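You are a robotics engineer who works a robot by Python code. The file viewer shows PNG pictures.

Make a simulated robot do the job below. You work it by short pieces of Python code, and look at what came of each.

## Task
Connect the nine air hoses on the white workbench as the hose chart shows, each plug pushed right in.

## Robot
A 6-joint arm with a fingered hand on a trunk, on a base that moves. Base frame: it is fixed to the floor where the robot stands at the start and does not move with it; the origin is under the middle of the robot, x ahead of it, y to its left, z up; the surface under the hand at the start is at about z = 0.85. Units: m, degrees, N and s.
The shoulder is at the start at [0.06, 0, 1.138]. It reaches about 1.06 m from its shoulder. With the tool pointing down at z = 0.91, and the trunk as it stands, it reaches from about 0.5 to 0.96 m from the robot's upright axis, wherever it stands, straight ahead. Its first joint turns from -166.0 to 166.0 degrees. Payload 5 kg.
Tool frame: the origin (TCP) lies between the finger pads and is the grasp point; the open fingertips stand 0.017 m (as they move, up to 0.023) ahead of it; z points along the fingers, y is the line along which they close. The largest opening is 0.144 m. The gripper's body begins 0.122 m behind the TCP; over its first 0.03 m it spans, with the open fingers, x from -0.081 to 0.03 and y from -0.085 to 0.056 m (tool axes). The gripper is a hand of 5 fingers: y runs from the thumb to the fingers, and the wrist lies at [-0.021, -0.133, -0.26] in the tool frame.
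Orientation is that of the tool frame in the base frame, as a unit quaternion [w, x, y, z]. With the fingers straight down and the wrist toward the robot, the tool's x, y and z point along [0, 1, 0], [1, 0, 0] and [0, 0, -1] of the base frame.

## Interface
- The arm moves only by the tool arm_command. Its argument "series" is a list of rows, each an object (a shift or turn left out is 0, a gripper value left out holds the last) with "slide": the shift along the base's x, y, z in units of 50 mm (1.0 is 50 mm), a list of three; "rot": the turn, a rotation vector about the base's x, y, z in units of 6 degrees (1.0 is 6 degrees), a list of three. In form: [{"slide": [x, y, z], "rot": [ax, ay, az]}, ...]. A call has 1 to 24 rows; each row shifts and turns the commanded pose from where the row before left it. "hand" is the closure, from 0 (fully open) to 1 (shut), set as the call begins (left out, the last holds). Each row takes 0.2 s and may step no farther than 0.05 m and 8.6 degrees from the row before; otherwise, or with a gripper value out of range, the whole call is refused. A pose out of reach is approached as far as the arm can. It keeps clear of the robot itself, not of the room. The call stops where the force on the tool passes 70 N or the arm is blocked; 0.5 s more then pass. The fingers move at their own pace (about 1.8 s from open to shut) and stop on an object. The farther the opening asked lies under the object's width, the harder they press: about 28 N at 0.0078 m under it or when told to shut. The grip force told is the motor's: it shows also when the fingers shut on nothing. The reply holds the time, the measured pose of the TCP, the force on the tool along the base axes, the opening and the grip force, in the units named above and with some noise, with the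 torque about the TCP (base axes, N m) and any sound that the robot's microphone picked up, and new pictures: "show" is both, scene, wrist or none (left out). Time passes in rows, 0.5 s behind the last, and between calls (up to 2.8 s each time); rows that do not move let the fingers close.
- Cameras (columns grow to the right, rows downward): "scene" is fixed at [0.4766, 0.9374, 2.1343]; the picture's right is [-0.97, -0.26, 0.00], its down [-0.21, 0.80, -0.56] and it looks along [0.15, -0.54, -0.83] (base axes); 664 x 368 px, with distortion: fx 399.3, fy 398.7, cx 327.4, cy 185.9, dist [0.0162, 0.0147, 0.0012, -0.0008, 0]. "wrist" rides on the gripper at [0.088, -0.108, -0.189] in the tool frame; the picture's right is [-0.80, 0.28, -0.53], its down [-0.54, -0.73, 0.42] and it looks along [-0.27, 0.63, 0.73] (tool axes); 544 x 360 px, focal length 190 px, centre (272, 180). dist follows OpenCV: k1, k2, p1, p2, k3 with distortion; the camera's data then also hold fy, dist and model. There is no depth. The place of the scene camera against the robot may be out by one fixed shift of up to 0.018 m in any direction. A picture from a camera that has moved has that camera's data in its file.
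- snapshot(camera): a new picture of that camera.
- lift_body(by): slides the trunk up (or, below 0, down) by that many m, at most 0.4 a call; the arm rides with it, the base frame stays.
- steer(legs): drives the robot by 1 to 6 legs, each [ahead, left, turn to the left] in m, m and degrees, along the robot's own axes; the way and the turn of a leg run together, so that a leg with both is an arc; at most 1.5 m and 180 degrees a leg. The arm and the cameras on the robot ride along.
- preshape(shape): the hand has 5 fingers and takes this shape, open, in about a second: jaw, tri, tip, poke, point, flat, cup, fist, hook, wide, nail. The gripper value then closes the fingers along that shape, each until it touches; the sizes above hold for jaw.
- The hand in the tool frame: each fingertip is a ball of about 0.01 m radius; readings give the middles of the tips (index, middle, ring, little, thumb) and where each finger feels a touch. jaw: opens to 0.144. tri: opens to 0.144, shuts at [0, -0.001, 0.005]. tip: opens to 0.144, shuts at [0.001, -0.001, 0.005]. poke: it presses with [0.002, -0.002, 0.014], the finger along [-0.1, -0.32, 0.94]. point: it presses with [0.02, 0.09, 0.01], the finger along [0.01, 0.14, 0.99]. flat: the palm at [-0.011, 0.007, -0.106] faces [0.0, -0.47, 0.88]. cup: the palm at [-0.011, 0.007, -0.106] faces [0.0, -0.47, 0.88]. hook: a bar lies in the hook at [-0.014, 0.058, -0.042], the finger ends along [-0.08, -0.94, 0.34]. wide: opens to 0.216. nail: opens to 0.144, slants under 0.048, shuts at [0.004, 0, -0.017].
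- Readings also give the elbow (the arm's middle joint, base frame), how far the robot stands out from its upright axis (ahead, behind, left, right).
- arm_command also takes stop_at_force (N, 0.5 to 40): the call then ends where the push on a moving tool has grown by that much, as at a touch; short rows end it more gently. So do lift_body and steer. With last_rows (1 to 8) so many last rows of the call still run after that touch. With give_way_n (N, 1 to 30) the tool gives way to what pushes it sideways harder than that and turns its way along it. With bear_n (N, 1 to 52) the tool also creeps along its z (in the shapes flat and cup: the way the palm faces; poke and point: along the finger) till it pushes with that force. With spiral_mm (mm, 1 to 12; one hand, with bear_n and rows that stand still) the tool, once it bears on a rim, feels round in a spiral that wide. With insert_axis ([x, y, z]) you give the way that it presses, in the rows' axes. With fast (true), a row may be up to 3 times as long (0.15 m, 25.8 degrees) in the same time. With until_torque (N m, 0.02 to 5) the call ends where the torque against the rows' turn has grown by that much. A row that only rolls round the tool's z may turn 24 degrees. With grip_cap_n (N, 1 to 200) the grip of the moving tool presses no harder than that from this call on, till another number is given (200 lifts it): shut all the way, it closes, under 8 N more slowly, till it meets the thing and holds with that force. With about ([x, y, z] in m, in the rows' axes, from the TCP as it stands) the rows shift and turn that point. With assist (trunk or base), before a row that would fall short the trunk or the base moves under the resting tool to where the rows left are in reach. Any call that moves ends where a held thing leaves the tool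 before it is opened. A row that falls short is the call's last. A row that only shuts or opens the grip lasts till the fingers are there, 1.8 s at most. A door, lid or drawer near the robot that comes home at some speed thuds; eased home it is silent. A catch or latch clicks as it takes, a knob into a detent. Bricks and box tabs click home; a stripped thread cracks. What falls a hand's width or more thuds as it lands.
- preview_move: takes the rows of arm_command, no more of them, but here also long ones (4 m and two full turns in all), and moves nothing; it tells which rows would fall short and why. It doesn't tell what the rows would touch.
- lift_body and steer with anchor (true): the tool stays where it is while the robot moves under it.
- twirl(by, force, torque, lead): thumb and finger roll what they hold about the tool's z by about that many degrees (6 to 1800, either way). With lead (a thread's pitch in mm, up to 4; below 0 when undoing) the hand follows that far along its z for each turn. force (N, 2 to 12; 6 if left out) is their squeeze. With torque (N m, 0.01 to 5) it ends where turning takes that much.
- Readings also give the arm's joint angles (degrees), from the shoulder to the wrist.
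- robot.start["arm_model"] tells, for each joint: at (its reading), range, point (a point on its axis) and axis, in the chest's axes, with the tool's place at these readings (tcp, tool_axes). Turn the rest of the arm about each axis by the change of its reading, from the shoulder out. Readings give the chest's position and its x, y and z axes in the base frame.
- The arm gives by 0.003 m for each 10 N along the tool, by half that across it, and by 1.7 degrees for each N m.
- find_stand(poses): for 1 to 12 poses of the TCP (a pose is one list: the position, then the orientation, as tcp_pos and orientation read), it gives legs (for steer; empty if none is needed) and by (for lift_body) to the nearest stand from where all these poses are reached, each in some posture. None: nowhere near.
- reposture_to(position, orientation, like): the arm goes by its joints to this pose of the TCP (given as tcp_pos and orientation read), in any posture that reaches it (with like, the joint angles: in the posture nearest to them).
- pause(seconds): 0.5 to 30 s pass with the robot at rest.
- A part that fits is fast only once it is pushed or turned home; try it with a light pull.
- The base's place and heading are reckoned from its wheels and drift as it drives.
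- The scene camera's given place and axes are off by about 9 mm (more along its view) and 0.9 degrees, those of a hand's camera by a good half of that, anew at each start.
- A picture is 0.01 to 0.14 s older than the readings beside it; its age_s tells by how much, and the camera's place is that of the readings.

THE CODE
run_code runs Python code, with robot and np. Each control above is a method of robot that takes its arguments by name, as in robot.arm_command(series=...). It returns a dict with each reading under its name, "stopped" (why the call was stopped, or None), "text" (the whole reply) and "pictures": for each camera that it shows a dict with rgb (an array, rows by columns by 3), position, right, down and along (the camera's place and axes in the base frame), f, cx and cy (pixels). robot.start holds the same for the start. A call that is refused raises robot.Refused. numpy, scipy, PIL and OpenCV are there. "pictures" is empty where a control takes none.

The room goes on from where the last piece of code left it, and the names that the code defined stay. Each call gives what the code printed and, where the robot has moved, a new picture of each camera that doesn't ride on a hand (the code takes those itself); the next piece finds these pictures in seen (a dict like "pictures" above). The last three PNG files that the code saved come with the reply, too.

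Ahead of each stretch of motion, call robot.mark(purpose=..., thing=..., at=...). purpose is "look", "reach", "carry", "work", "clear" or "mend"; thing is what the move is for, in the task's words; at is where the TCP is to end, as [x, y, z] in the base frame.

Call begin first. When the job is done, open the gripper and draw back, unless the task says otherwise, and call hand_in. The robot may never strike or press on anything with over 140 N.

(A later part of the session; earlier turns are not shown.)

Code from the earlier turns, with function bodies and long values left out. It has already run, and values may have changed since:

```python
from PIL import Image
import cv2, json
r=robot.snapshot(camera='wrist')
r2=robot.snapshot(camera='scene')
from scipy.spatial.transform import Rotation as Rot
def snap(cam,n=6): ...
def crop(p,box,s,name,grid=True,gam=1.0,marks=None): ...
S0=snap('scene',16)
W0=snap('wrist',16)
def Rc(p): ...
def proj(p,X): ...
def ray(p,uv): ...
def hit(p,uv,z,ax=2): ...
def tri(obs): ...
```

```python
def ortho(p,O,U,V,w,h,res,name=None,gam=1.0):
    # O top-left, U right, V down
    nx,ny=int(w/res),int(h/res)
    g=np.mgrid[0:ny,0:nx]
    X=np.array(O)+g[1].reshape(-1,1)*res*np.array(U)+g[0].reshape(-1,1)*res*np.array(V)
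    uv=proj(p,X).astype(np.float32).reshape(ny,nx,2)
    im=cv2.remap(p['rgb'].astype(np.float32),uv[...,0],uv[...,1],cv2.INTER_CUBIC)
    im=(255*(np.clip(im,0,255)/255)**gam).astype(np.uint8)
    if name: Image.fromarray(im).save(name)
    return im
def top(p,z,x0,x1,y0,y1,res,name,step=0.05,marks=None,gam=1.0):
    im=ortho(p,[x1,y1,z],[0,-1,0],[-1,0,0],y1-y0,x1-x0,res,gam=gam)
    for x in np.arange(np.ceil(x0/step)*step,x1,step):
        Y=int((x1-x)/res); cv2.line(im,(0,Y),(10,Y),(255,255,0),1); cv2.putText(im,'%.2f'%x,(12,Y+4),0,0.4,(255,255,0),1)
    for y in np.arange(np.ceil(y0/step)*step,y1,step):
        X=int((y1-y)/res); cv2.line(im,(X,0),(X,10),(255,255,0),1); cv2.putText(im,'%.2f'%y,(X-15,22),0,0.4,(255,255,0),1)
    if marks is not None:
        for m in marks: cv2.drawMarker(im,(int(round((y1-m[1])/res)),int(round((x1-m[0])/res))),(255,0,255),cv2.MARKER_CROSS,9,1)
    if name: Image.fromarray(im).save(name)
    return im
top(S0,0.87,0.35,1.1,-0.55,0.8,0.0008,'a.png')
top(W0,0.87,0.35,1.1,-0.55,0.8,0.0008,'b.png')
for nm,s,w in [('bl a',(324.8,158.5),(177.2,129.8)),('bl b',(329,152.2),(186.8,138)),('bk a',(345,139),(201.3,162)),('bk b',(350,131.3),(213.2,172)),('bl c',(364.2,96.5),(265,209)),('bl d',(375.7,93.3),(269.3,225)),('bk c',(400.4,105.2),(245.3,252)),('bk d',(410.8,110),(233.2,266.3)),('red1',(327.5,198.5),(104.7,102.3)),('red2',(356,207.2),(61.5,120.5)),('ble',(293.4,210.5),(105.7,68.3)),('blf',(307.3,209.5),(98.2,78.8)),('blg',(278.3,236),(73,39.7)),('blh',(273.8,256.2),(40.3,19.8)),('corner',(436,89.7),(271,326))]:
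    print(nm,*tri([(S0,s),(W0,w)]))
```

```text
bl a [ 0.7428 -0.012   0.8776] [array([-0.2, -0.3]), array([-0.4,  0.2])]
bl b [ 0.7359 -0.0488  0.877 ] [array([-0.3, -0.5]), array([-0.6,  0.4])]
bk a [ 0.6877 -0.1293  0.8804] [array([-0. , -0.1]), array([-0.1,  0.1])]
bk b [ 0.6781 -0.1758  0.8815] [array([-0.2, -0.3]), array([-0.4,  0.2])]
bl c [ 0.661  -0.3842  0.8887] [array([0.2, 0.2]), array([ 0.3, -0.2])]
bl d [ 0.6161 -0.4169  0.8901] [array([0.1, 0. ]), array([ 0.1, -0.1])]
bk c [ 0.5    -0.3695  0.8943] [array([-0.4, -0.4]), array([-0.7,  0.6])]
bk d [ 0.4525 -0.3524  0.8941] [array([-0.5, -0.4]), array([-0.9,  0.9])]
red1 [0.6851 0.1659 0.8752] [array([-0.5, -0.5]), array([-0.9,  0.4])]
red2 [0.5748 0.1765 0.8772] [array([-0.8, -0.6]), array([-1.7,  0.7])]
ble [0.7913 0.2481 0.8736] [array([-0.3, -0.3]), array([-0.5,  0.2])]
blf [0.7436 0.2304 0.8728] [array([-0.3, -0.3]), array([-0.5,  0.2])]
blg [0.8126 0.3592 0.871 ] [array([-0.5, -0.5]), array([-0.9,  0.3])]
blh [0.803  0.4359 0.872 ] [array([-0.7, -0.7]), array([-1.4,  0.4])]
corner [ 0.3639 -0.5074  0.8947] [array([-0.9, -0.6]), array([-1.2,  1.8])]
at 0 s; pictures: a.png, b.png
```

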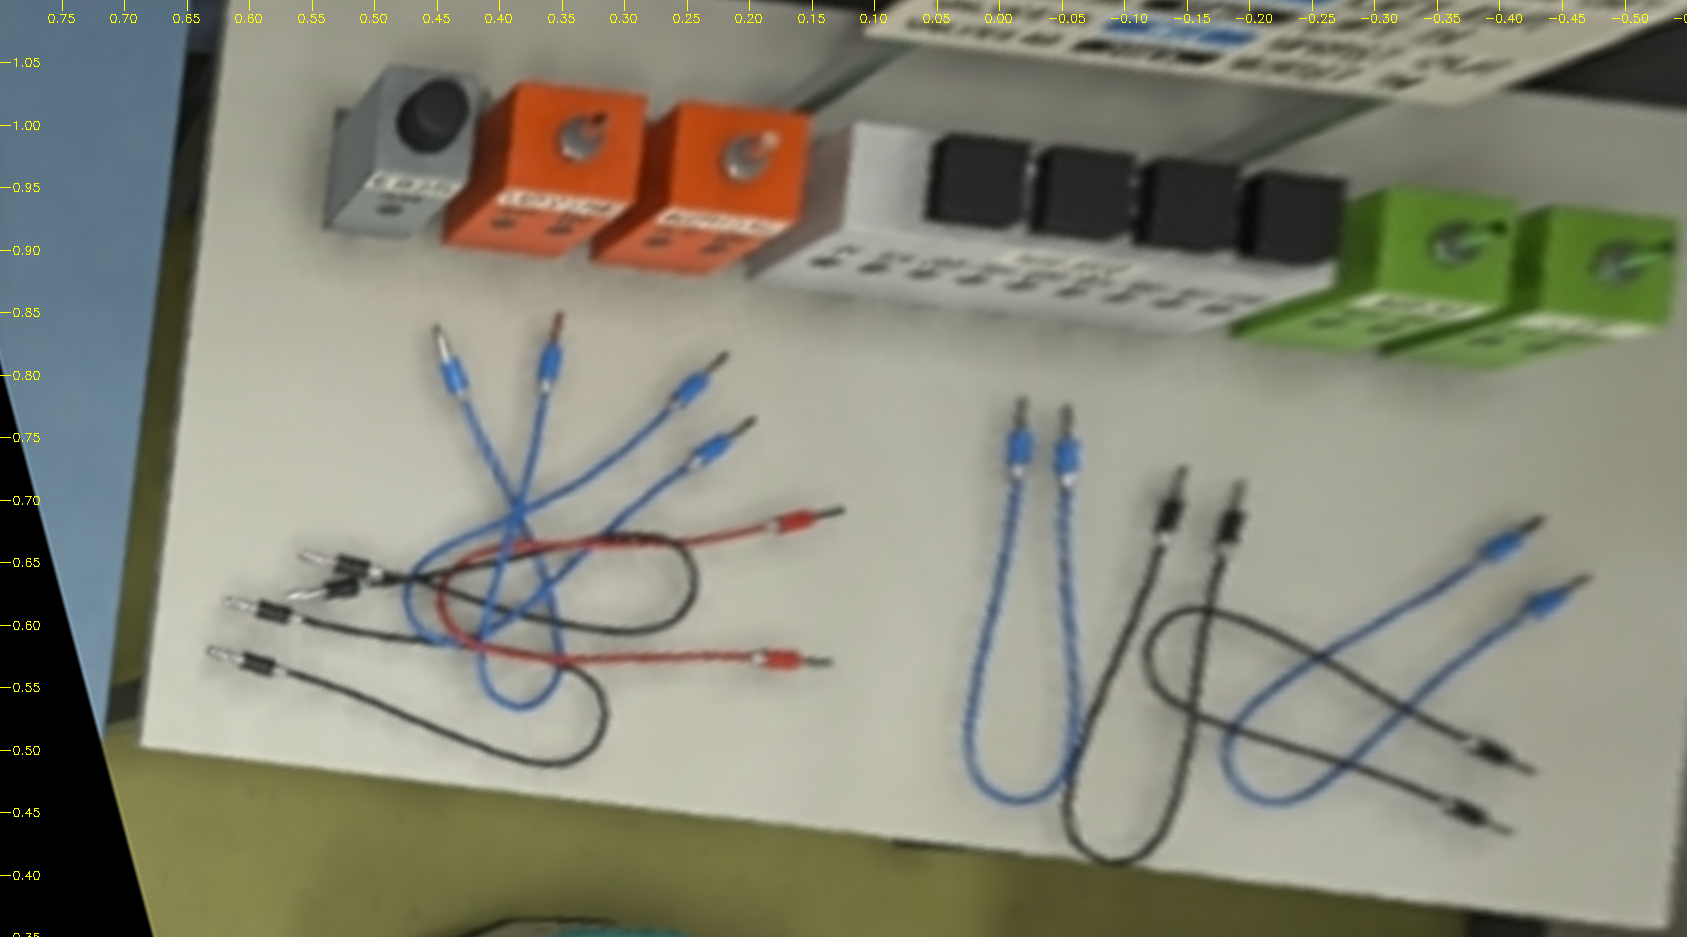

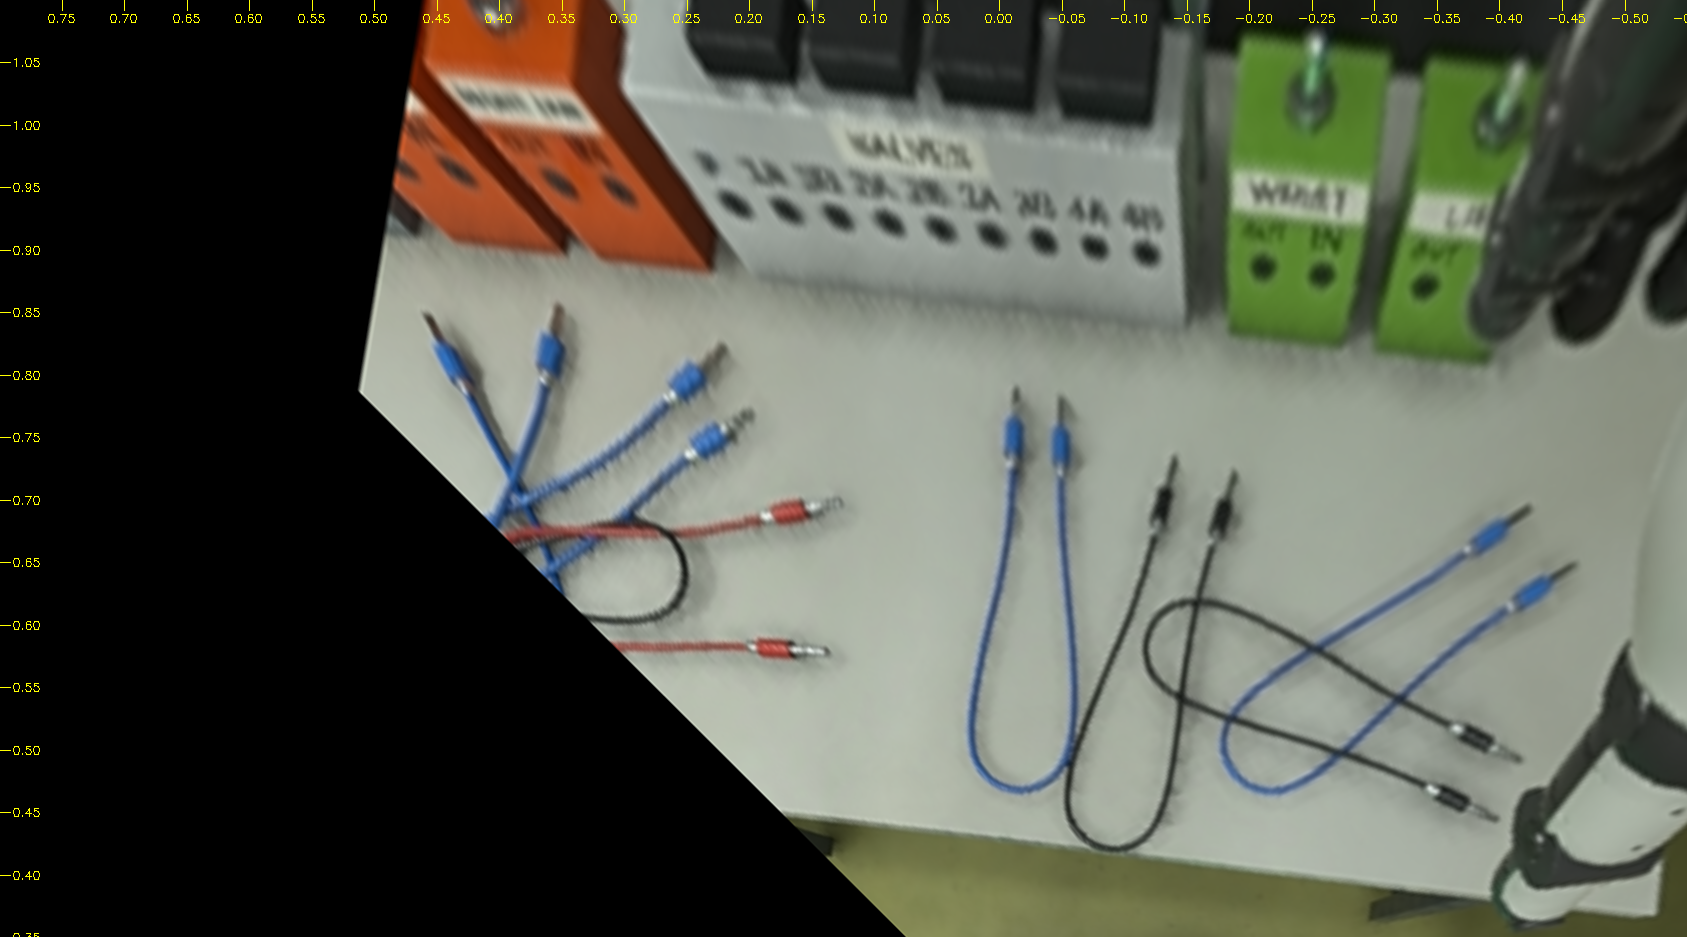

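```python
from scipy.optimize import least_squares
AM=robot.start['arm_model']
JI=[0,1,3,4,5,6]
def fk(q,frames=False):
    R=np.eye(3);t=np.zeros(3);F=[]
    for k,j in enumerate(JI):
        a=np.array(AM['axis'][j]);a=a/np.linalg.norm(a);p=np.array(AM['point'][j])
        F.append(R@p+t)
        Rj=Rot.from_rotvec(a*np.radians(q[k]-AM['at'][j])).as_matrix()
        t=t+R@(p-Rj@p);R=R@Rj
    P=R@np.array(AM['tcp'])+t; RT=R@np.array(AM['tool_axes']).T
    return (P,RT,F) if frames else (P,RT)
def ik(P,R,q0,chest=None,cR=np.eye(3)):
    if chest is None: chest=np.array(ST['chest position']); cR=np.array(ST['chest axes']).T
    Pl=cR.T@(np.array(P)-chest);Rl=cR.T@R
    def f(q):
        p,r=fk(q);return np.r_[(p-Pl)*1000,Rot.from_matrix(r@Rl.T).as_rotvec()*200]
    s=least_squares(f,q0,method='lm');return s.x,np.linalg.norm(s.fun)
def q2R(q): return Rot.from_quat([q[1],q[2],q[3],q[0]]).as_matrix()
def R2q(R):
    q=Rot.from_matrix(R).as_quat();return [float(q[3]),float(q[0]),float(q[1]),float(q[2])]
def RH(head,tilt,roll=0):
    R0=np.array([[1,0,0],[0,-1,0],[0,0,-1.]])
    return Rot.from_euler('ZXY',[head,roll,-tilt],degrees=True).as_matrix()@R0
ST=robot.start
def qnow(): return np.array(ST['joint angles'])[JI]
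LOG=[]
def show(r,full=False):
    global ST
    ST=r;LOG.append({k:v for k,v in r.items() if k!='pictures'})
    if full: print(r['text'])
    else: print('t',r['t'],'tcp',r['tcp_pos'],'F',r['wrist_force'],'T',r['torque'],'w',r['gripper_width'],'gf',r['finger_force'],'stop',r['stopped'],{k:v for k,v in r.items() if any(s in k for s in('sound','heard','touch','mean','felt'))})
    return r
print(RH(0,35))
q=qnow()
for h in (60,30,0):
    q,e=ik([0.72,-0.02,0.87],RH(h,30),q);print(h,q,e)
qq=q
for nm,P,h in [('4B',[.82,-.124,.92],-7),('LIN',[.79,-.37,.92],-7),('3A',[.835,-.01,.92],-7),('H4',[.625,-.425,.87],-55),('H3',[.51,-.38,.87],-90),('H3',[.51,-.38,.87],-115),('H3b',[.46,-.36,.87],-115)]:
    qq,e=ik(P,RH(h,30),qq);print(nm,qq,e)
robot.mark(purpose='reach',thing='blue hose plug',at=[0.745,-0.012,0.87])
r=show(robot.preshape(shape='tip'),True)
S=snap('scene',6);W=snap('wrist',4)
crop(S,(380,0,500,90),8,'a.png');crop(W,(0,0,544,360),3,'b.png')
```

```text
[[ 0.8192  0.      0.5736]
 [ 0.     -1.      0.    ]
 [ 0.5736  0.     -0.8192]]
60 [ 10.0442  33.4756 114.6042 -31.6344 -19.2177  74.4659] 5.396796030141985e-13
30 [ -2.436   32.234  116.972   68.3678 -27.0555  12.1518] 3.346643750583091e-13
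0 [-12.3339  38.2343 105.5112 120.0843 -51.9397   5.748 ] 3.9157296824293966e-13
4B [ -2.2773  46.0686  81.8634 134.0314 -56.9131 -14.0266] 3.402970791759655e-13
LIN [ 20.2456  47.3773  79.491  125.5823 -38.5897 -33.1206] 6.743200106068778e-13
3A [-12.1787  50.5153  73.7799 142.3644 -67.4276  -9.4018] 6.350834448795487e-13
H4 [ 21.1711  51.2638  80.6457 146.1685 -73.7859   7.4811] 5.95810737697658e-13
H3 [ 21.7485  50.7651  81.5969 172.3551 -96.7247  35.1765] 2.6314703883463174e-13
H3 [  25.5521   62.7555   58.7893  197.9063 -122.0477   57.006 ] 4.808591558423546e-13
H3b [  25.8634   53.689    76.0268  191.843  -110.8145   53.9882] 3.674190892171552e-13
t: 0.9
tcp_pos: [0.443, -0.2658, 1.2263]
orientation: [0.001, 0.709, 0.706, 0.0]
wrist_force: [0.2, 0.4, -0.7]
torque: [-0.02, 0.01, 0.01]
gripper_width: 0.1401
finger_force: 0.1
shape: tip
fingertips: [[0.0001, 0.0755, 0.0064], [-0.0125, -0.0053, -0.0615], [-0.0357, -0.0099, -0.0755], [-0.0517, -0.0126, -0.0799], [-0.0001, -0.083, 0.0028]]
joint angles: [49.1, -11.5, 0.0, 107.9, 11.3, 72.0, -78.9]
elbow: [0.04, 0.0217, 1.4936]
trunk travel left (down, up): [-0.547, 0.043]
robot x, y, heading: [-0.0032, -0.0034, 0.0]
stands out: [0.532, 0.319, 0.319, 0.355]
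chest position: [-0.0001, 0.0011, 1.1385]
chest axes: [[1.0, 0.0, -0.0002], [0.0, 1.0, 0.0002], [0.0002, -0.0002, 1.0]]
at 1 s; pictures: scene, a.png, b.png
```

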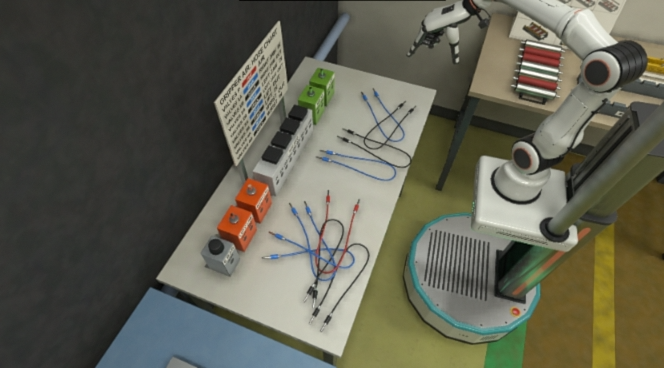

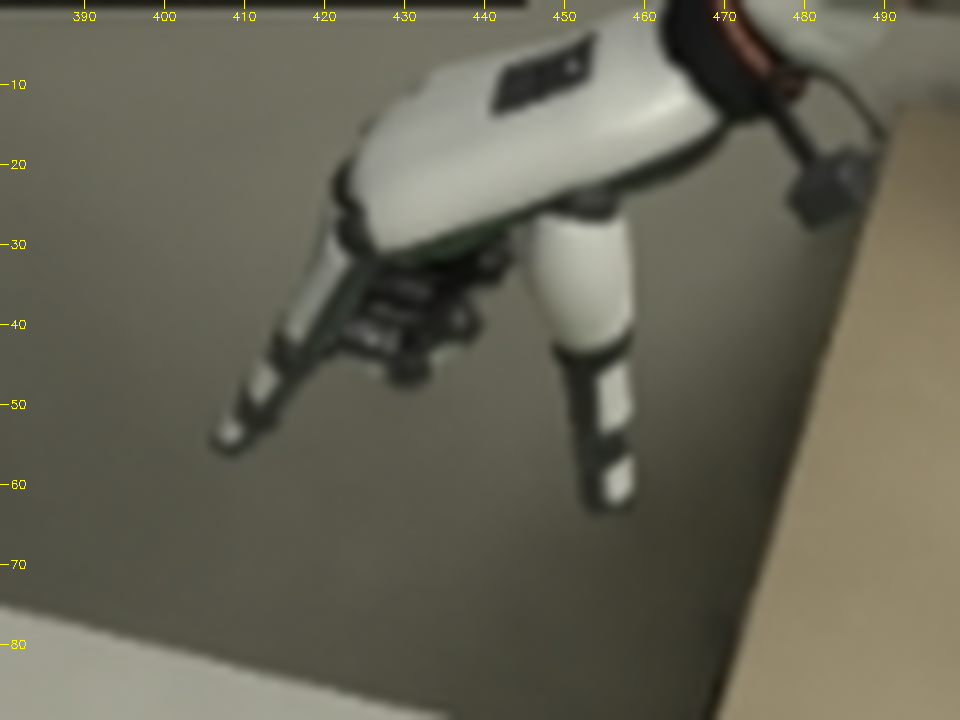

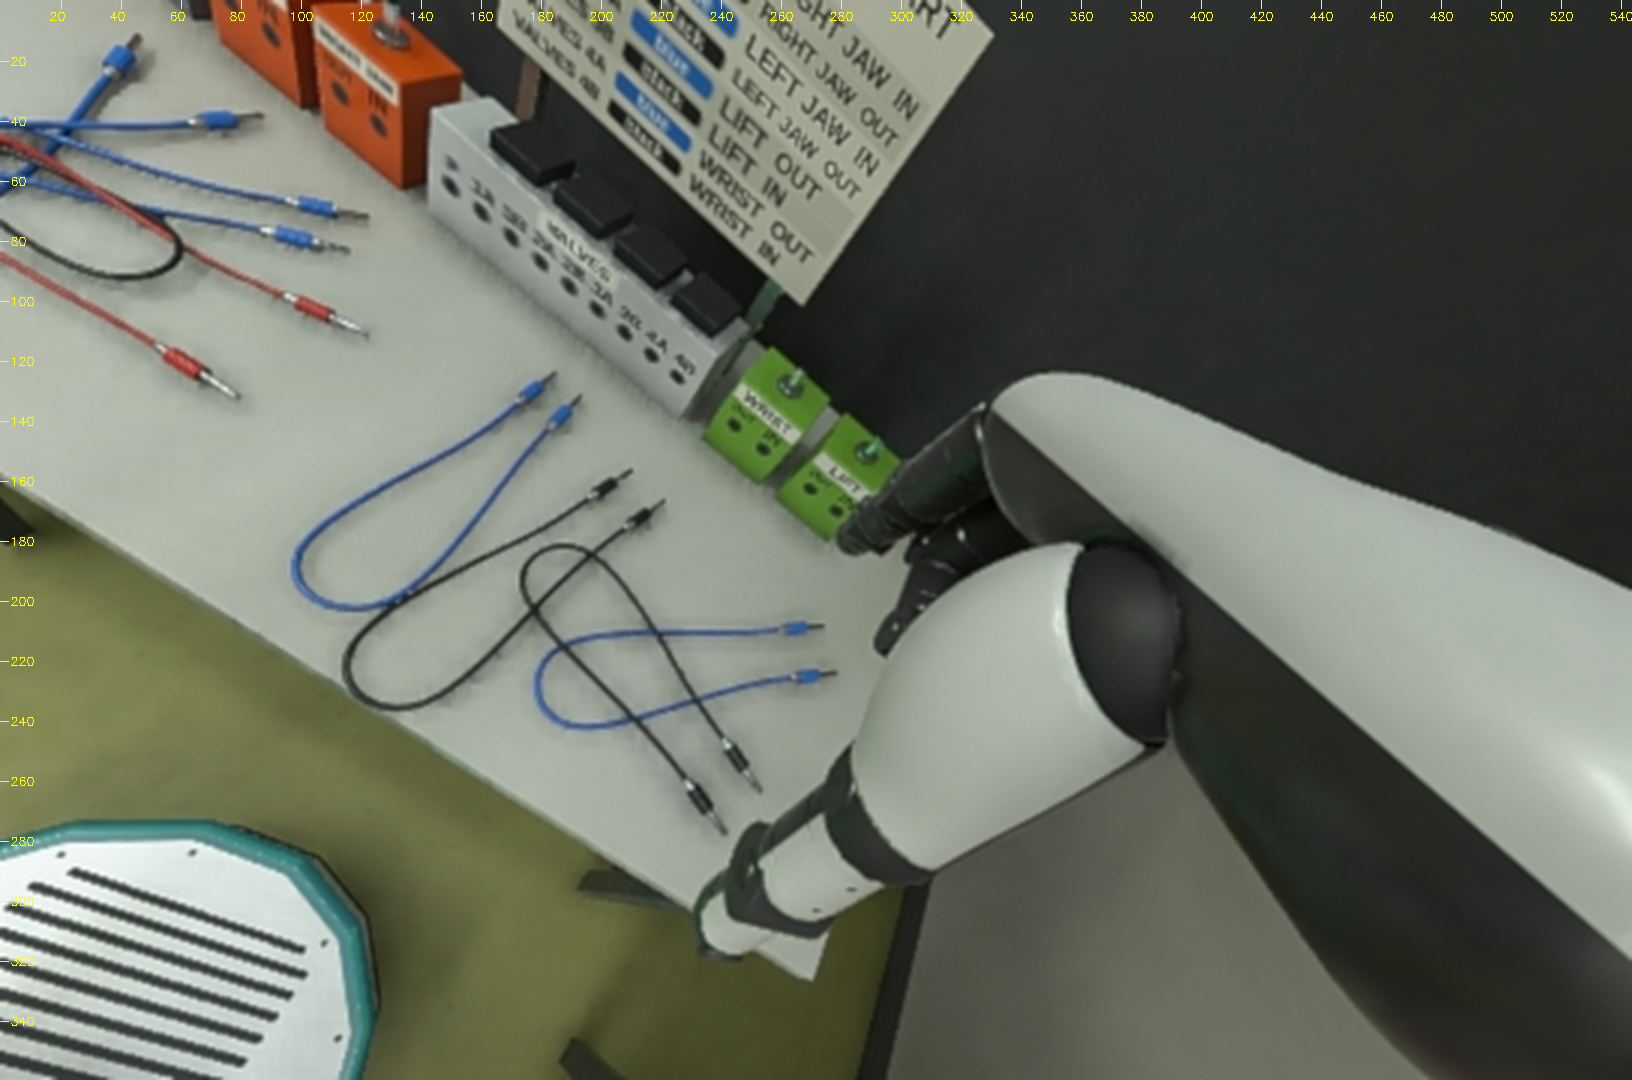

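```python
WC=np.array([-0.021,-0.133,-0.26])
def ikA(P,R,chest,cR=np.eye(3)):
    # branch with q5>0, elbow up
    best=None
    w=cR.T@(np.array(P)+R@WC-chest); az=-np.degrees(np.arctan2(w[1],w[0]-0.06))
    for q4,q6 in((0,-150),(-60,-170),(40,-60),(90,30),(-100,120)):
        q,e=ik(P,R,[az,30,90,q4,60,q6],chest,cR)
        if e<0.5 and q[2]>0:
            q=(q+180)%360-180
            if q[4]<0: q[4]*=-1;q[3]=(q[3]+360)%360-180;q[5]=(q[5]+360)%360-180
            if q[5]>90:q[5]-=360
            return q
    return np.full(6,np.nan)
np.set_printoptions(precision=0)
for cz in (1.138,1.0,0.85,0.7):
  for tilt in (15,25):
    print('cz',cz,'tilt',tilt)
    for nm,P,h in [('3A',[.835,-.01,.92],-7),('4B',[.82,-.124,.92],-7),('LIN',[.79,-.37,.92],-7),('H2',[.69,-.13,.87],-14),('H4',[.625,-.425,.87],-55),('H3',[.51,-.38,.87],-115)]:
        print('  ',nm,ikA(P,RH(h,tilt),np.array([0,0,cz])))
np.set_printoptions(precision=4)
crop(W0,(90,165,230,250),10,'a.png')
```

```text
cz 1.138 tilt 15
   3A [ -11.   59.   54.  -67.   85. -257.]
   4B [  -2.   53.   64.  -65.   74. -256.]
   LIN [  19.   55.   61.  -61.   59. -268.]
   H2 [  -2.   41.   94.  -68.   65. -232.]
   H4 [  24.   56.   66.  -66.   86. -241.]
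   H3 [  30.   60.   58.  -57.  121. -219.]
cz 1.138 tilt 25
   3A [ -12.   53.   68.  -71.   72. -237.]
   4B [  -2.   48.   77.  -71.   62. -235.]
   LIN [  20.   49.   74.  -67.   45. -246.]
   H2 [  -3.   38.  103.  -78.   57. -212.]
   H4 [  22.   52.   77.  -71.   77. -223.]
   H3 [  27.   62.   59.  -63.  121. -211.]
cz 1.0 tilt 15
   3A [-11.  53.  45. -71. 100.  87.]
   4B [ -2.  46.  57. -66.  87.  89.]
   LIN [ 19.  48.  54. -58.  72.  77.]
   H2 [  -2.   29.   92.  -66.   77. -249.]
   H4 [  24.   46.   63.  -69.   99. -255.]
   H3 [  30.   51.   55.   39.  142. -125.]
cz 1.0 tilt 25
   3A [ -12.   44.   63.  -70.   84. -252.]
   4B [  -2.   38.   72.  -68.   72. -252.]
   LIN [  20.   40.   70.  -59.   55. -265.]
   H2 [  -3.   25.  101.  -72.   67. -231.]
   H4 [  22.   41.   75.  -72.   88. -237.]
   H3 [  27.   51.   57.   32.  141. -119.]
cz 0.85 tilt 15
   3A [nan nan nan nan nan nan]
   4B [  -2.   49.   30.   -2.  112. -224.]
   LIN [ 19.  54.  22. -64. 100.  50.]
   H2 [  -2.   22.   80.  -69.   94. -269.]
   H4 [ 24.  44.  47. -80. 120.  83.]
   H3 [nan nan nan nan nan nan]
cz 0.85 tilt 25
   3A [-12.  43.  43. -75. 103.  85.]
   4B [ -2.  36.  55. -69.  90.  87.]
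   LIN [ 20.  38.  52. -56.  74.  74.]
   H2 [  -3.   16.   91.  -70.   82. -252.]
   H4 [  22.   35.   63.  -11.  105. -191.]
   H3 [nan nan nan nan nan nan]
cz 0.7 tilt 15
   3A [nan nan nan nan nan nan]
   4B [nan nan nan nan nan nan]
   LIN [nan nan nan nan nan nan]
   H2 [ -2.  24.  56. -79. 118.  66.]
   H4 [nan nan nan nan nan nan]
   H3 [nan nan nan nan nan nan]
cz 0.7 tilt 25
   3A [nan nan nan nan nan nan]
   4B [nan nan nan nan nan nan]
   LIN [nan nan nan nan nan nan]
   H2 [ -3.  15.  71. -74. 102.  85.]
   H4 [ 22.  43.  29. -95. 133.  68.]
   H3 [nan nan nan nan nan nan]
at 1 s; pictures: a.png
```

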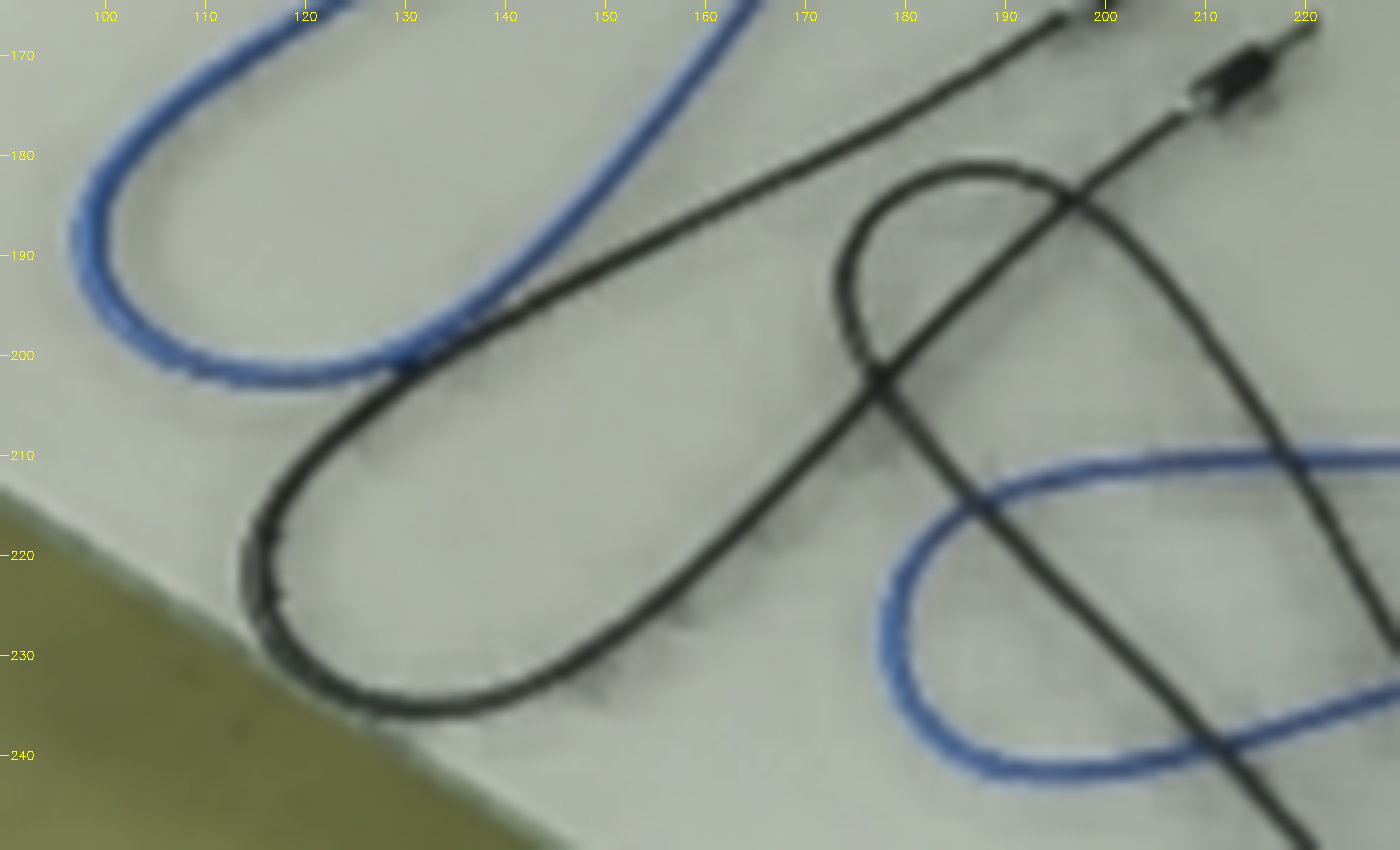

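```python
def ikall(P,R,chest,cR=np.eye(3)):
    w=cR.T@(np.array(P)+R@WC-chest); az=-np.degrees(np.arctan2(w[1],w[0]-0.06))
    out={}
    for q4,q5,q6 in((0,60,-150),(-60,60,-200),(-60,120,-250),(40,60,-60),(120,-60,0),(180,-120,50),(60,-30,0),(-30,-40,70)):
        q,e=ik(P,R,[az,40,80,q4,q5,q6],chest,cR)
        q=(q+180)%360-180
        if e<0.5 and q[2]>0 and abs(q[0]-az)<20: out['A' if q[4]>0 else 'B']=q
    return out
np.set_printoptions(precision=0)
for cz in (1.18,1.138,1.0):
  for tilt in (20,30,40):
    print('cz',cz,'tilt',tilt)
    for nm,P,h in [('3A',[.835,-.01,.92],-7),('LIN',[.79,-.37,.92],-7),('H2',[.69,-.13,.87],-14),('H4',[.625,-.425,.87],-55),('H3',[.51,-.38,.87],-115)]:
        print('  ',nm,ikall(P,RH(h,tilt),np.array([0,0,cz])))
np.set_printoptions(precision=4)
```

```text
cz 1.18 tilt 20
   3A {'A': array([-11.,  59.,  62., -68.,  75., 117.]), 'B': array([-11.,  59.,  62., 154., -75., -21.])}
   LIN {'A': array([ 19.,  55.,  68., -65.,  49., 107.]), 'B': array([ 19.,  55.,  68., 140., -49., -47.])}
   H2 {'A': array([ -3.,  44.,  98., -75.,  58., 143.]), 'B': array([ -3.,  44.,  98., 136., -58.,  -6.])}
   H4 {'A': array([ 23.,  58.,  71., -68.,  78., 132.]), 'B': array([ 23.,  58.,  71., 156., -78.,  -4.])}
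   H3 {'A': array([ 29.,  65.,  58., -57., 117., 149.]), 'B': array([  29.,   65.,   58., -159., -117.,   47.])}
cz 1.18 tilt 30
   3A {'A': array([-12.,  54.,  73., -76.,  65., 138.]), 'B': array([-12.,  54.,  73., 140., -65.,  -7.])}
   LIN {'A': array([ 20.,  51.,  79., -79.,  37., 134.]), 'B': array([ 20.,  51.,  79., 120., -37., -27.])}
   H2 {'A': array([ -4.,  43., 105., -88.,  54., 165.]), 'B': array([ -4.,  43., 105., 120., -54.,  13.])}
   H4 {'A': array([ 21.,  56.,  79., -76.,  72., 150.]), 'B': array([ 21.,  56.,  79., 144., -72.,  10.])}
   H3 {'A': array([ 25.,  67.,  57., -64., 118., 156.]), 'B': array([  25.,   67.,   57., -164., -118.,   56.])}
cz 1.18 tilt 40
   3A {'A': array([-13.,  53.,  82., -88.,  60., 159.]), 'B': array([-13.,  53.,  82., 125., -60.,  11.])}
   LIN {'A': array([  21.,   50.,   87., -105.,   32.,  167.]), 'B': array([ 21.,  50.,  87.,  92., -32.,   3.])}
   H2 {'A': array([  -5.,   44.,  110., -104.,   55., -174.]), 'B': array([ -5.,  44., 110., 105., -55.,  36.])}
   H4 {'A': array([ 19.,  55.,  85., -86.,  69., 168.]), 'B': array([ 19.,  55.,  85., 132., -69.,  26.])}
   H3 {'A': array([ 23.,  70.,  55., -72., 122., 162.]), 'B': array([  23.,   70.,   55., -167., -122.,   66.])}
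cz 1.138 tilt 20
   3A {'A': array([-11.,  55.,  62., -68.,  78., 113.]), 'B': array([-11.,  55.,  62., 156., -78., -22.])}
   LIN {'A': array([ 19.,  52.,  68., -63.,  51., 103.]), 'B': array([ 19.,  52.,  68., 144., -51., -50.])}
   H2 {'A': array([ -3.,  39.,  99., -73.,  61., 138.]), 'B': array([ -3.,  39.,  99., 140., -61., -10.])}
   H4 {'A': array([ 23.,  54.,  72., -68.,  81., 128.]), 'B': array([ 23.,  54.,  72., 158., -81.,  -6.])}
   H3 {'A': array([ 29.,  61.,  59., -60., 121., 145.]), 'B': array([  29.,   61.,   59., -157., -121.,   48.])}
cz 1.138 tilt 30
   3A {'A': array([-12.,  51.,  74., -75.,  68., 134.]), 'B': array([-12.,  51.,  74., 142., -68.,  -9.])}
   LIN {'A': array([ 20.,  47.,  80., -74.,  39., 127.]), 'B': array([ 20.,  47.,  80., 126., -39., -33.])}
   H2 {'A': array([ -4.,  38., 106., -85.,  55., 159.]), 'B': array([ -4.,  38., 106., 124., -55.,   9.])}
   H4 {'A': array([ 21.,  51.,  81., -75.,  74., 146.]), 'B': array([ 21.,  51.,  81., 146., -74.,   8.])}
   H3 {'A': array([ 25.,  63.,  59., -66., 122., 153.]), 'B': array([  25.,   63.,   59., -162., -122.,   57.])}
cz 1.138 tilt 40
   3A {'A': array([-13.,  48.,  83., -86.,  62., 154.]), 'B': array([-13.,  48.,  83., 128., -62.,   8.])}
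   LIN {'A': array([ 21.,  45.,  88., -98.,  32., 160.]), 'B': array([ 21.,  45.,  88.,  98., -32.,  -4.])}
   H2 {'A': array([  -5.,   38.,  112., -101.,   56., -179.]), 'B': array([ -5.,  38., 112., 109., -56.,  30.])}
   H4 {'A': array([ 19.,  51.,  87., -85.,  71., 164.]), 'B': array([ 19.,  51.,  87., 134., -71.,  23.])}
   H3 {'A': array([ 23.,  66.,  58., -74., 125., 159.]), 'B': array([  23.,   66.,   58., -166., -125.,   67.])}
cz 1.0 tilt 20
   3A {'A': array([-11.,  48.,  55., -70.,  91.,  98.]), 'B': array([-11.,  48.,  55., 164., -91., -28.])}
   LIN {'A': array([ 19.,  43.,  62., -58.,  63.,  86.]), 'B': array([ 19.,  43.,  62., 156., -64., -60.])}
   H2 {'A': array([ -3.,  26.,  97., -68.,  72., 120.]), 'B': array([ -3.,  26.,  97., 151., -72., -20.])}
   H4 {'A': array([ 23.,  43.,  69., -70.,  93., 114.]), 'B': array([ 23.,  43.,  69., 166., -93., -10.])}
   H3 {'B': array([  29.,   51.,   56., -144., -141.,   57.]), 'A': array([ 29.,  51.,  56., -74., 141., 128.])}
cz 1.0 tilt 30
   3A {'A': array([-12.,  41.,  70., -72.,  78., 118.]), 'B': array([-12.,  41.,  70., 152., -78., -18.])}
   LIN {'A': array([ 20.,  37.,  76., -61.,  48., 105.]), 'B': array([ 20.,  37.,  76., 144., -48., -50.])}
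   H2 {'A': array([ -4.,  23., 106., -76.,  63., 139.]), 'B': array([ -4.,  23., 106., 138., -63.,  -7.])}
   H4 {'A': array([ 21.,  39.,  80., -74.,  84., 132.]), 'B': array([ 21.,  39.,  80., 154., -84.,   0.])}
   H3 {'B': array([  25.,   52.,   58., -151., -140.,   64.]), 'A': array([ 25.,  52.,  58., -80., 140., 136.])}
cz 1.0 tilt 40
   3A {'A': array([-13.,  37.,  80., -79.,  69., 137.]), 'B': array([-13.,  37.,  80., 138., -69.,  -5.])}
   LIN {'A': array([ 21.,  34.,  86., -74.,  35., 130.]), 'B': array([ 21.,  34.,  86., 124., -35., -31.])}
   H2 {'A': array([ -5.,  22., 113., -88.,  59., 159.]), 'B': array([ -5.,  22., 113., 124., -59.,  11.])}
   H4 {'A': array([ 19.,  37.,  88., -82.,  78., 149.]), 'B': array([ 19.,  37.,  88., 143., -78.,  13.])}
   H3 {'B': array([  23.,   54.,   59., -156., -142.,   72.]), 'A': array([ 23.,  54.,  59., -87., 142., 142.])}
at 1 s; pictures: none, as the robot has not moved
```

```python
TILT=25
P1=np.array([0.58,-0.12,1.06]);R1=RH(-14,TILT)
sol=ikall(P1,R1,np.array(ST['chest position']));print(sol)
q0=qnow();q1=sol['A']
for s in np.linspace(0,1,9):
    p,R=fk(q0+s*(q1-q0));print(p+ST['chest position'],p+ST['chest position']+R@[0.088,-0.108,-0.189])
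```

```text
{'A': array([ -5.2436,   4.9136, 119.7529, -71.3725,  69.6725, 128.177 ]), 'B': array([ -5.24  ,   4.9116, 119.7507, 147.0072, -69.6749, -13.4356])}
[ 0.4419 -0.2648  1.2265] [ 0.3338 -0.1766  1.4152]
[ 0.4438 -0.2268  1.1869] [ 0.39   -0.1506  1.4024]
[ 0.448  -0.1967  1.1529] [ 0.4464 -0.1293  1.3778]
[ 0.4562 -0.175   1.1222] [ 0.4972 -0.112   1.3447]
[ 0.469  -0.1612  1.0949] [ 0.5388 -0.0982  1.3101]
[ 0.4876 -0.1534  1.0729] [ 0.5705 -0.0856  1.2818]
[ 0.5126 -0.1477  1.0586] [ 0.5927 -0.0702  1.2653]
[ 0.5441 -0.1386  1.0543] [ 0.6051 -0.0476  1.2619]
[ 0.58 -0.12  1.06] [ 0.606  -0.0152  1.2685]
at 1 s; pictures: none, as the robot has not moved
```

```python
from scipy.spatial.transform import Slerp
from scipy.interpolate import PchipInterpolator
def cur(): return np.array(ST['tcp_pos']),q2R(ST['orientation'])
def plan(wps,v=0.045,w=7.5,start=None,nmin=2,rnd=0.35):
    # wps: list of (P,R); corners are rounded; eased ends
    P0,R0=start or cur()
    Ps=[np.array(P0)]+[np.array(a,float) for a,b in wps];Rs=[R0]+[b for a,b in wps]
    d=[max(np.linalg.norm(Ps[i+1]-Ps[i])/v,np.degrees(Rot.from_matrix(Rs[i+1]@Rs[i].T).magnitude())/w,1e-3) for i in range(len(wps))]
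    s=np.r_[0,np.cumsum(d)];L=s[-1]
    sl=Slerp(s,Rot.from_matrix(np.array(Rs)))
    if len(Ps)>2: ip=PchipInterpolator(s,np.array(Ps))
    else: ip=lambda u: Ps[0]+np.outer(u/L,Ps[1]-Ps[0])
    n=max(nmin,int(np.ceil(L+1)))
    while True:
        wt=np.ones(n)
        if n>=3: wt[0]=wt[-1]=0.45
        if n>=7: wt[0]=wt[-1]=0.35;wt[1]=wt[-2]=0.75
        u=np.clip(np.r_[0,np.cumsum(wt)]/wt.sum()*L,0,L)
        PP=ip(u);RR=sl(u)
        dp=np.diff(PP,axis=0);dr=(RR[1:]*RR[:-1].inv()).as_rotvec(degrees=True)
        if np.linalg.norm(dp,axis=1).max()<=min(0.0495,v*1.25) and np.linalg.norm(dr,axis=1).max()<=min(8.5,w*1.2): break
        n+=1
    rows=[{'slide':[float(x) for x in a/0.05],'rot':[float(x) for x in b/6]} for a,b in zip(dp,dr)]
    return rows,PP,RR.as_matrix()
LIM=np.array([AM['range'][j] for j in JI])
def check(PP,RR,verbose=True):
    q=qnow();Q=[q];ok=True
    for P,R in zip(PP[1:],RR[1:]):
        q,e=ik(P,R,q);Q.append(q)
        if e>1 or (q<LIM[:,0]).any() or (q>LIM[:,1]).any(): ok=False
    Q=np.array(Q);st=np.abs(np.diff(Q,axis=0)).max()
    if verbose: print('ik ok',ok,'rows',len(Q)-1,'end',np.round(q),'maxstep',round(st,1))
    return ok and st<35
def go(wps,hand=None,v=0.045,w=7.5,nmin=2,tail=0,force=False,start=None,**kw):
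    rows,PP,RR=plan(wps,v,w,nmin=nmin,start=start)
    if not check(PP,RR) and not force: raise Exception('ik')
    rows=rows+[{'slide':[0,0,0]}]*tail
    while rows:
        a,rows=rows[:24],rows[24:]
        k=dict(kw)
        if hand is not None: k['hand']=float(hand)
        r=show(robot.arm_command(series=a,**k))
        if r['stopped']: break
    return r
VIEWS=[]
def look(n=4,name='w.png',box=(0,0,544,360),s=3):
    W=snap('wrist',n);W['st']={k:v for k,v in ST.items() if k!='pictures'};VIEWS.append(W)
    if name: crop(W,box,s,name)
    print('view',len(VIEWS)-1)
    return W
W0['st']={k:v for k,v in robot.start.items() if k!='pictures'};VIEWS.append(W0)
rows,PP,RR=plan([(P1,R1)]);print(check(PP,RR));print(robot.preview_move(series=rows)['text'])
robot.mark(purpose='reach',thing='black hose, first plug',at=[0.69,-0.13,0.87])
r=go([(P1,R1)],hand=0.75)
print(r['text']);W=look()
```

```text
ik ok True rows 16 end [ -5.   5. 120. -71.  70. 128.] maxstep 24.4
True
every row is in reach
fingertips at the last pose, as now bent (base frame): [[0.563, -0.194, 1.054], [0.543, -0.106, 1.109], [0.518, -0.095, 1.113], [0.503, -0.088, 1.11], [0.599, -0.04, 1.057]]
ik ok True rows 16 end [ -5.   5. 120. -71.  70. 128.] maxstep 24.4
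t 5.1 tcp [0.5804, -0.1195, 1.0585] F [0.6, -0.2, 0.3] T [0.01, 0.02, 0.04] w 0.0366 gf 0.1 stop None {}
t: 5.1
tcp_pos: [0.5804, -0.1195, 1.0585]
orientation: [0.027, 0.969, -0.114, 0.216]
wrist_force: [0.6, -0.2, 0.3]
torque: [0.01, 0.02, 0.04]
gripper_width: 0.0366
finger_force: 0.1
shape: tip
fingertips: [[0.0003, 0.0281, 0.0062], [-0.0125, -0.0052, -0.0664], [-0.0348, -0.0099, -0.0788], [-0.0524, -0.0119, -0.0869], [0.0004, -0.0306, 0.004]]
joint angles: [-5.5, 4.5, 0.0, 120.3, -71.6, 69.4, 128.5]
elbow: [0.1233, 0.0051, 1.4891]
joints allow a turn about the tool's z of: [120.0, -70.0]
trunk travel left (down, up): [-0.547, 0.043]
robot x, y, heading: [-0.0032, -0.0034, 0.0]
stands out: [0.618, 0.319, 0.319, 0.319]
chest position: [0.0004, 0.0006, 1.1375]
chest axes: [[1.0, 0.0, -0.0007], [0.0, 1.0, -0.0004], [0.0007, 0.0004, 1.0]]
view 1
at 5 s; pictures: scene, w.png
```

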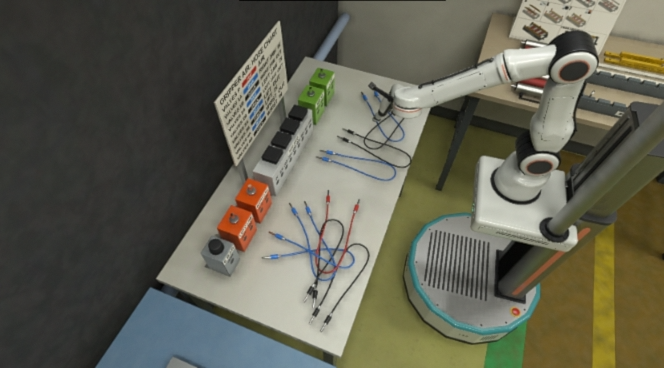

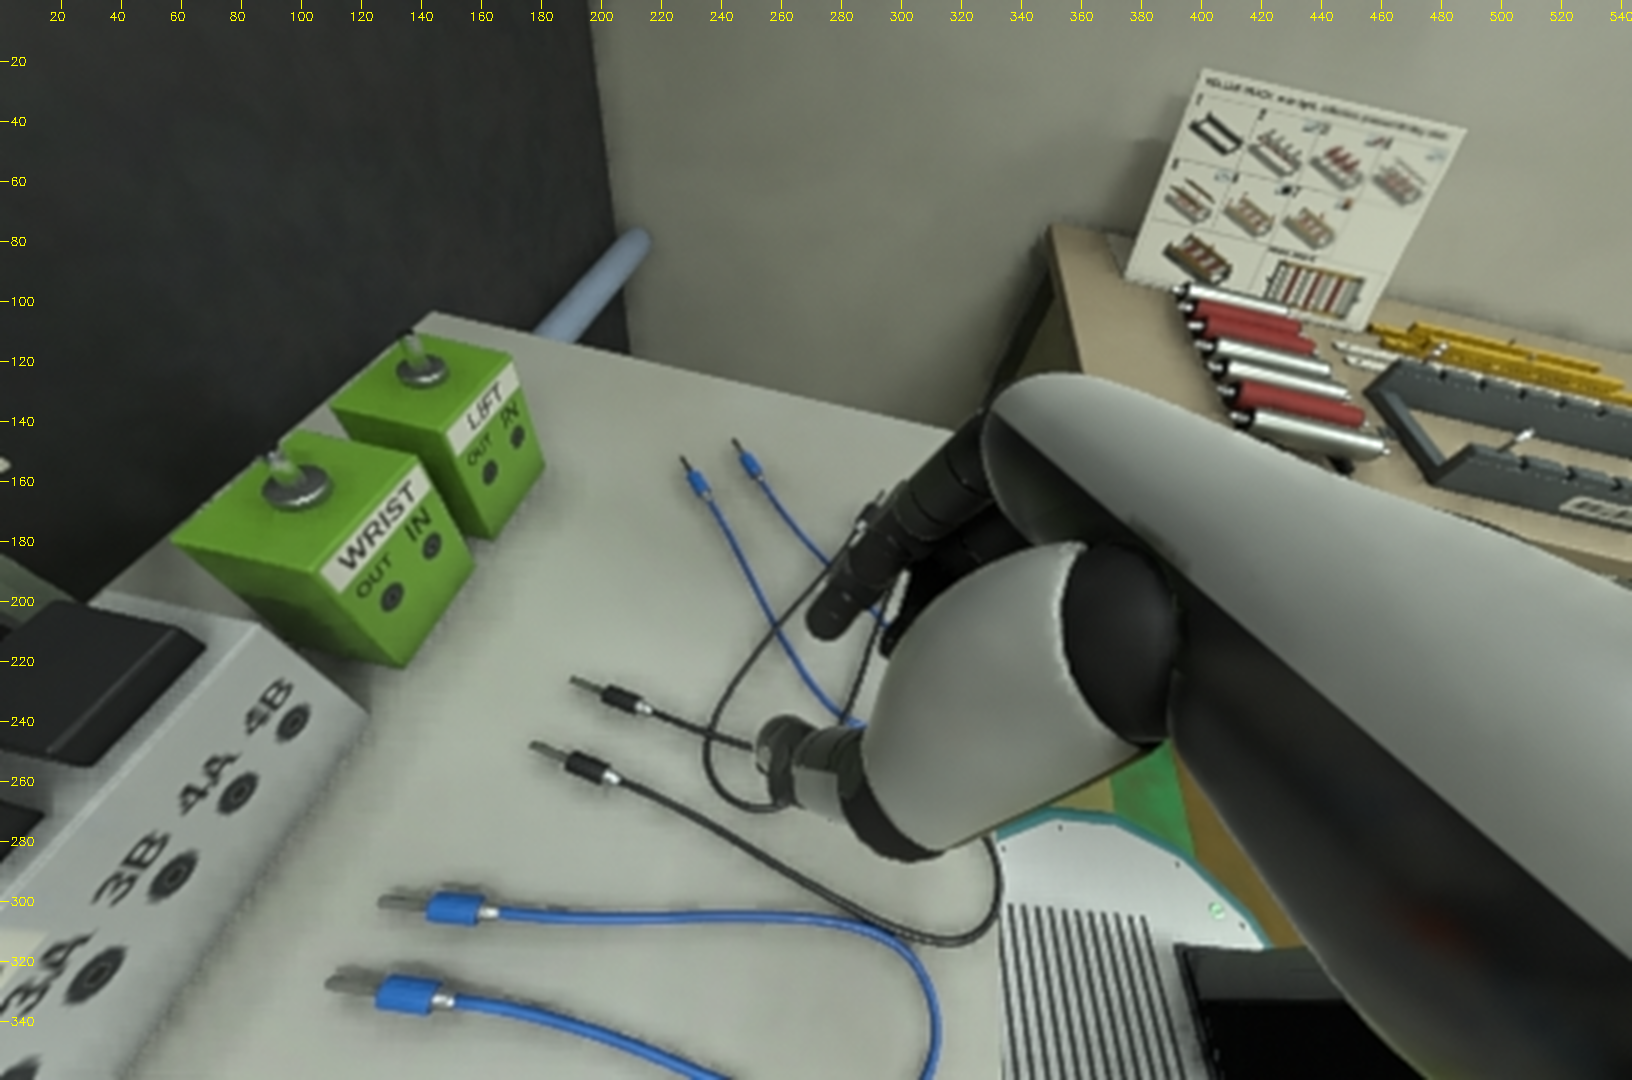

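```python
W1=VIEWS[1]
crop(W1,(0,200,190,350),8,'a.png',gam=0.8)
crop(W1,(90,100,310,280),7,'b.png',gam=0.8)
```

```text
at 5 s; pictures: a.png, b.png
```

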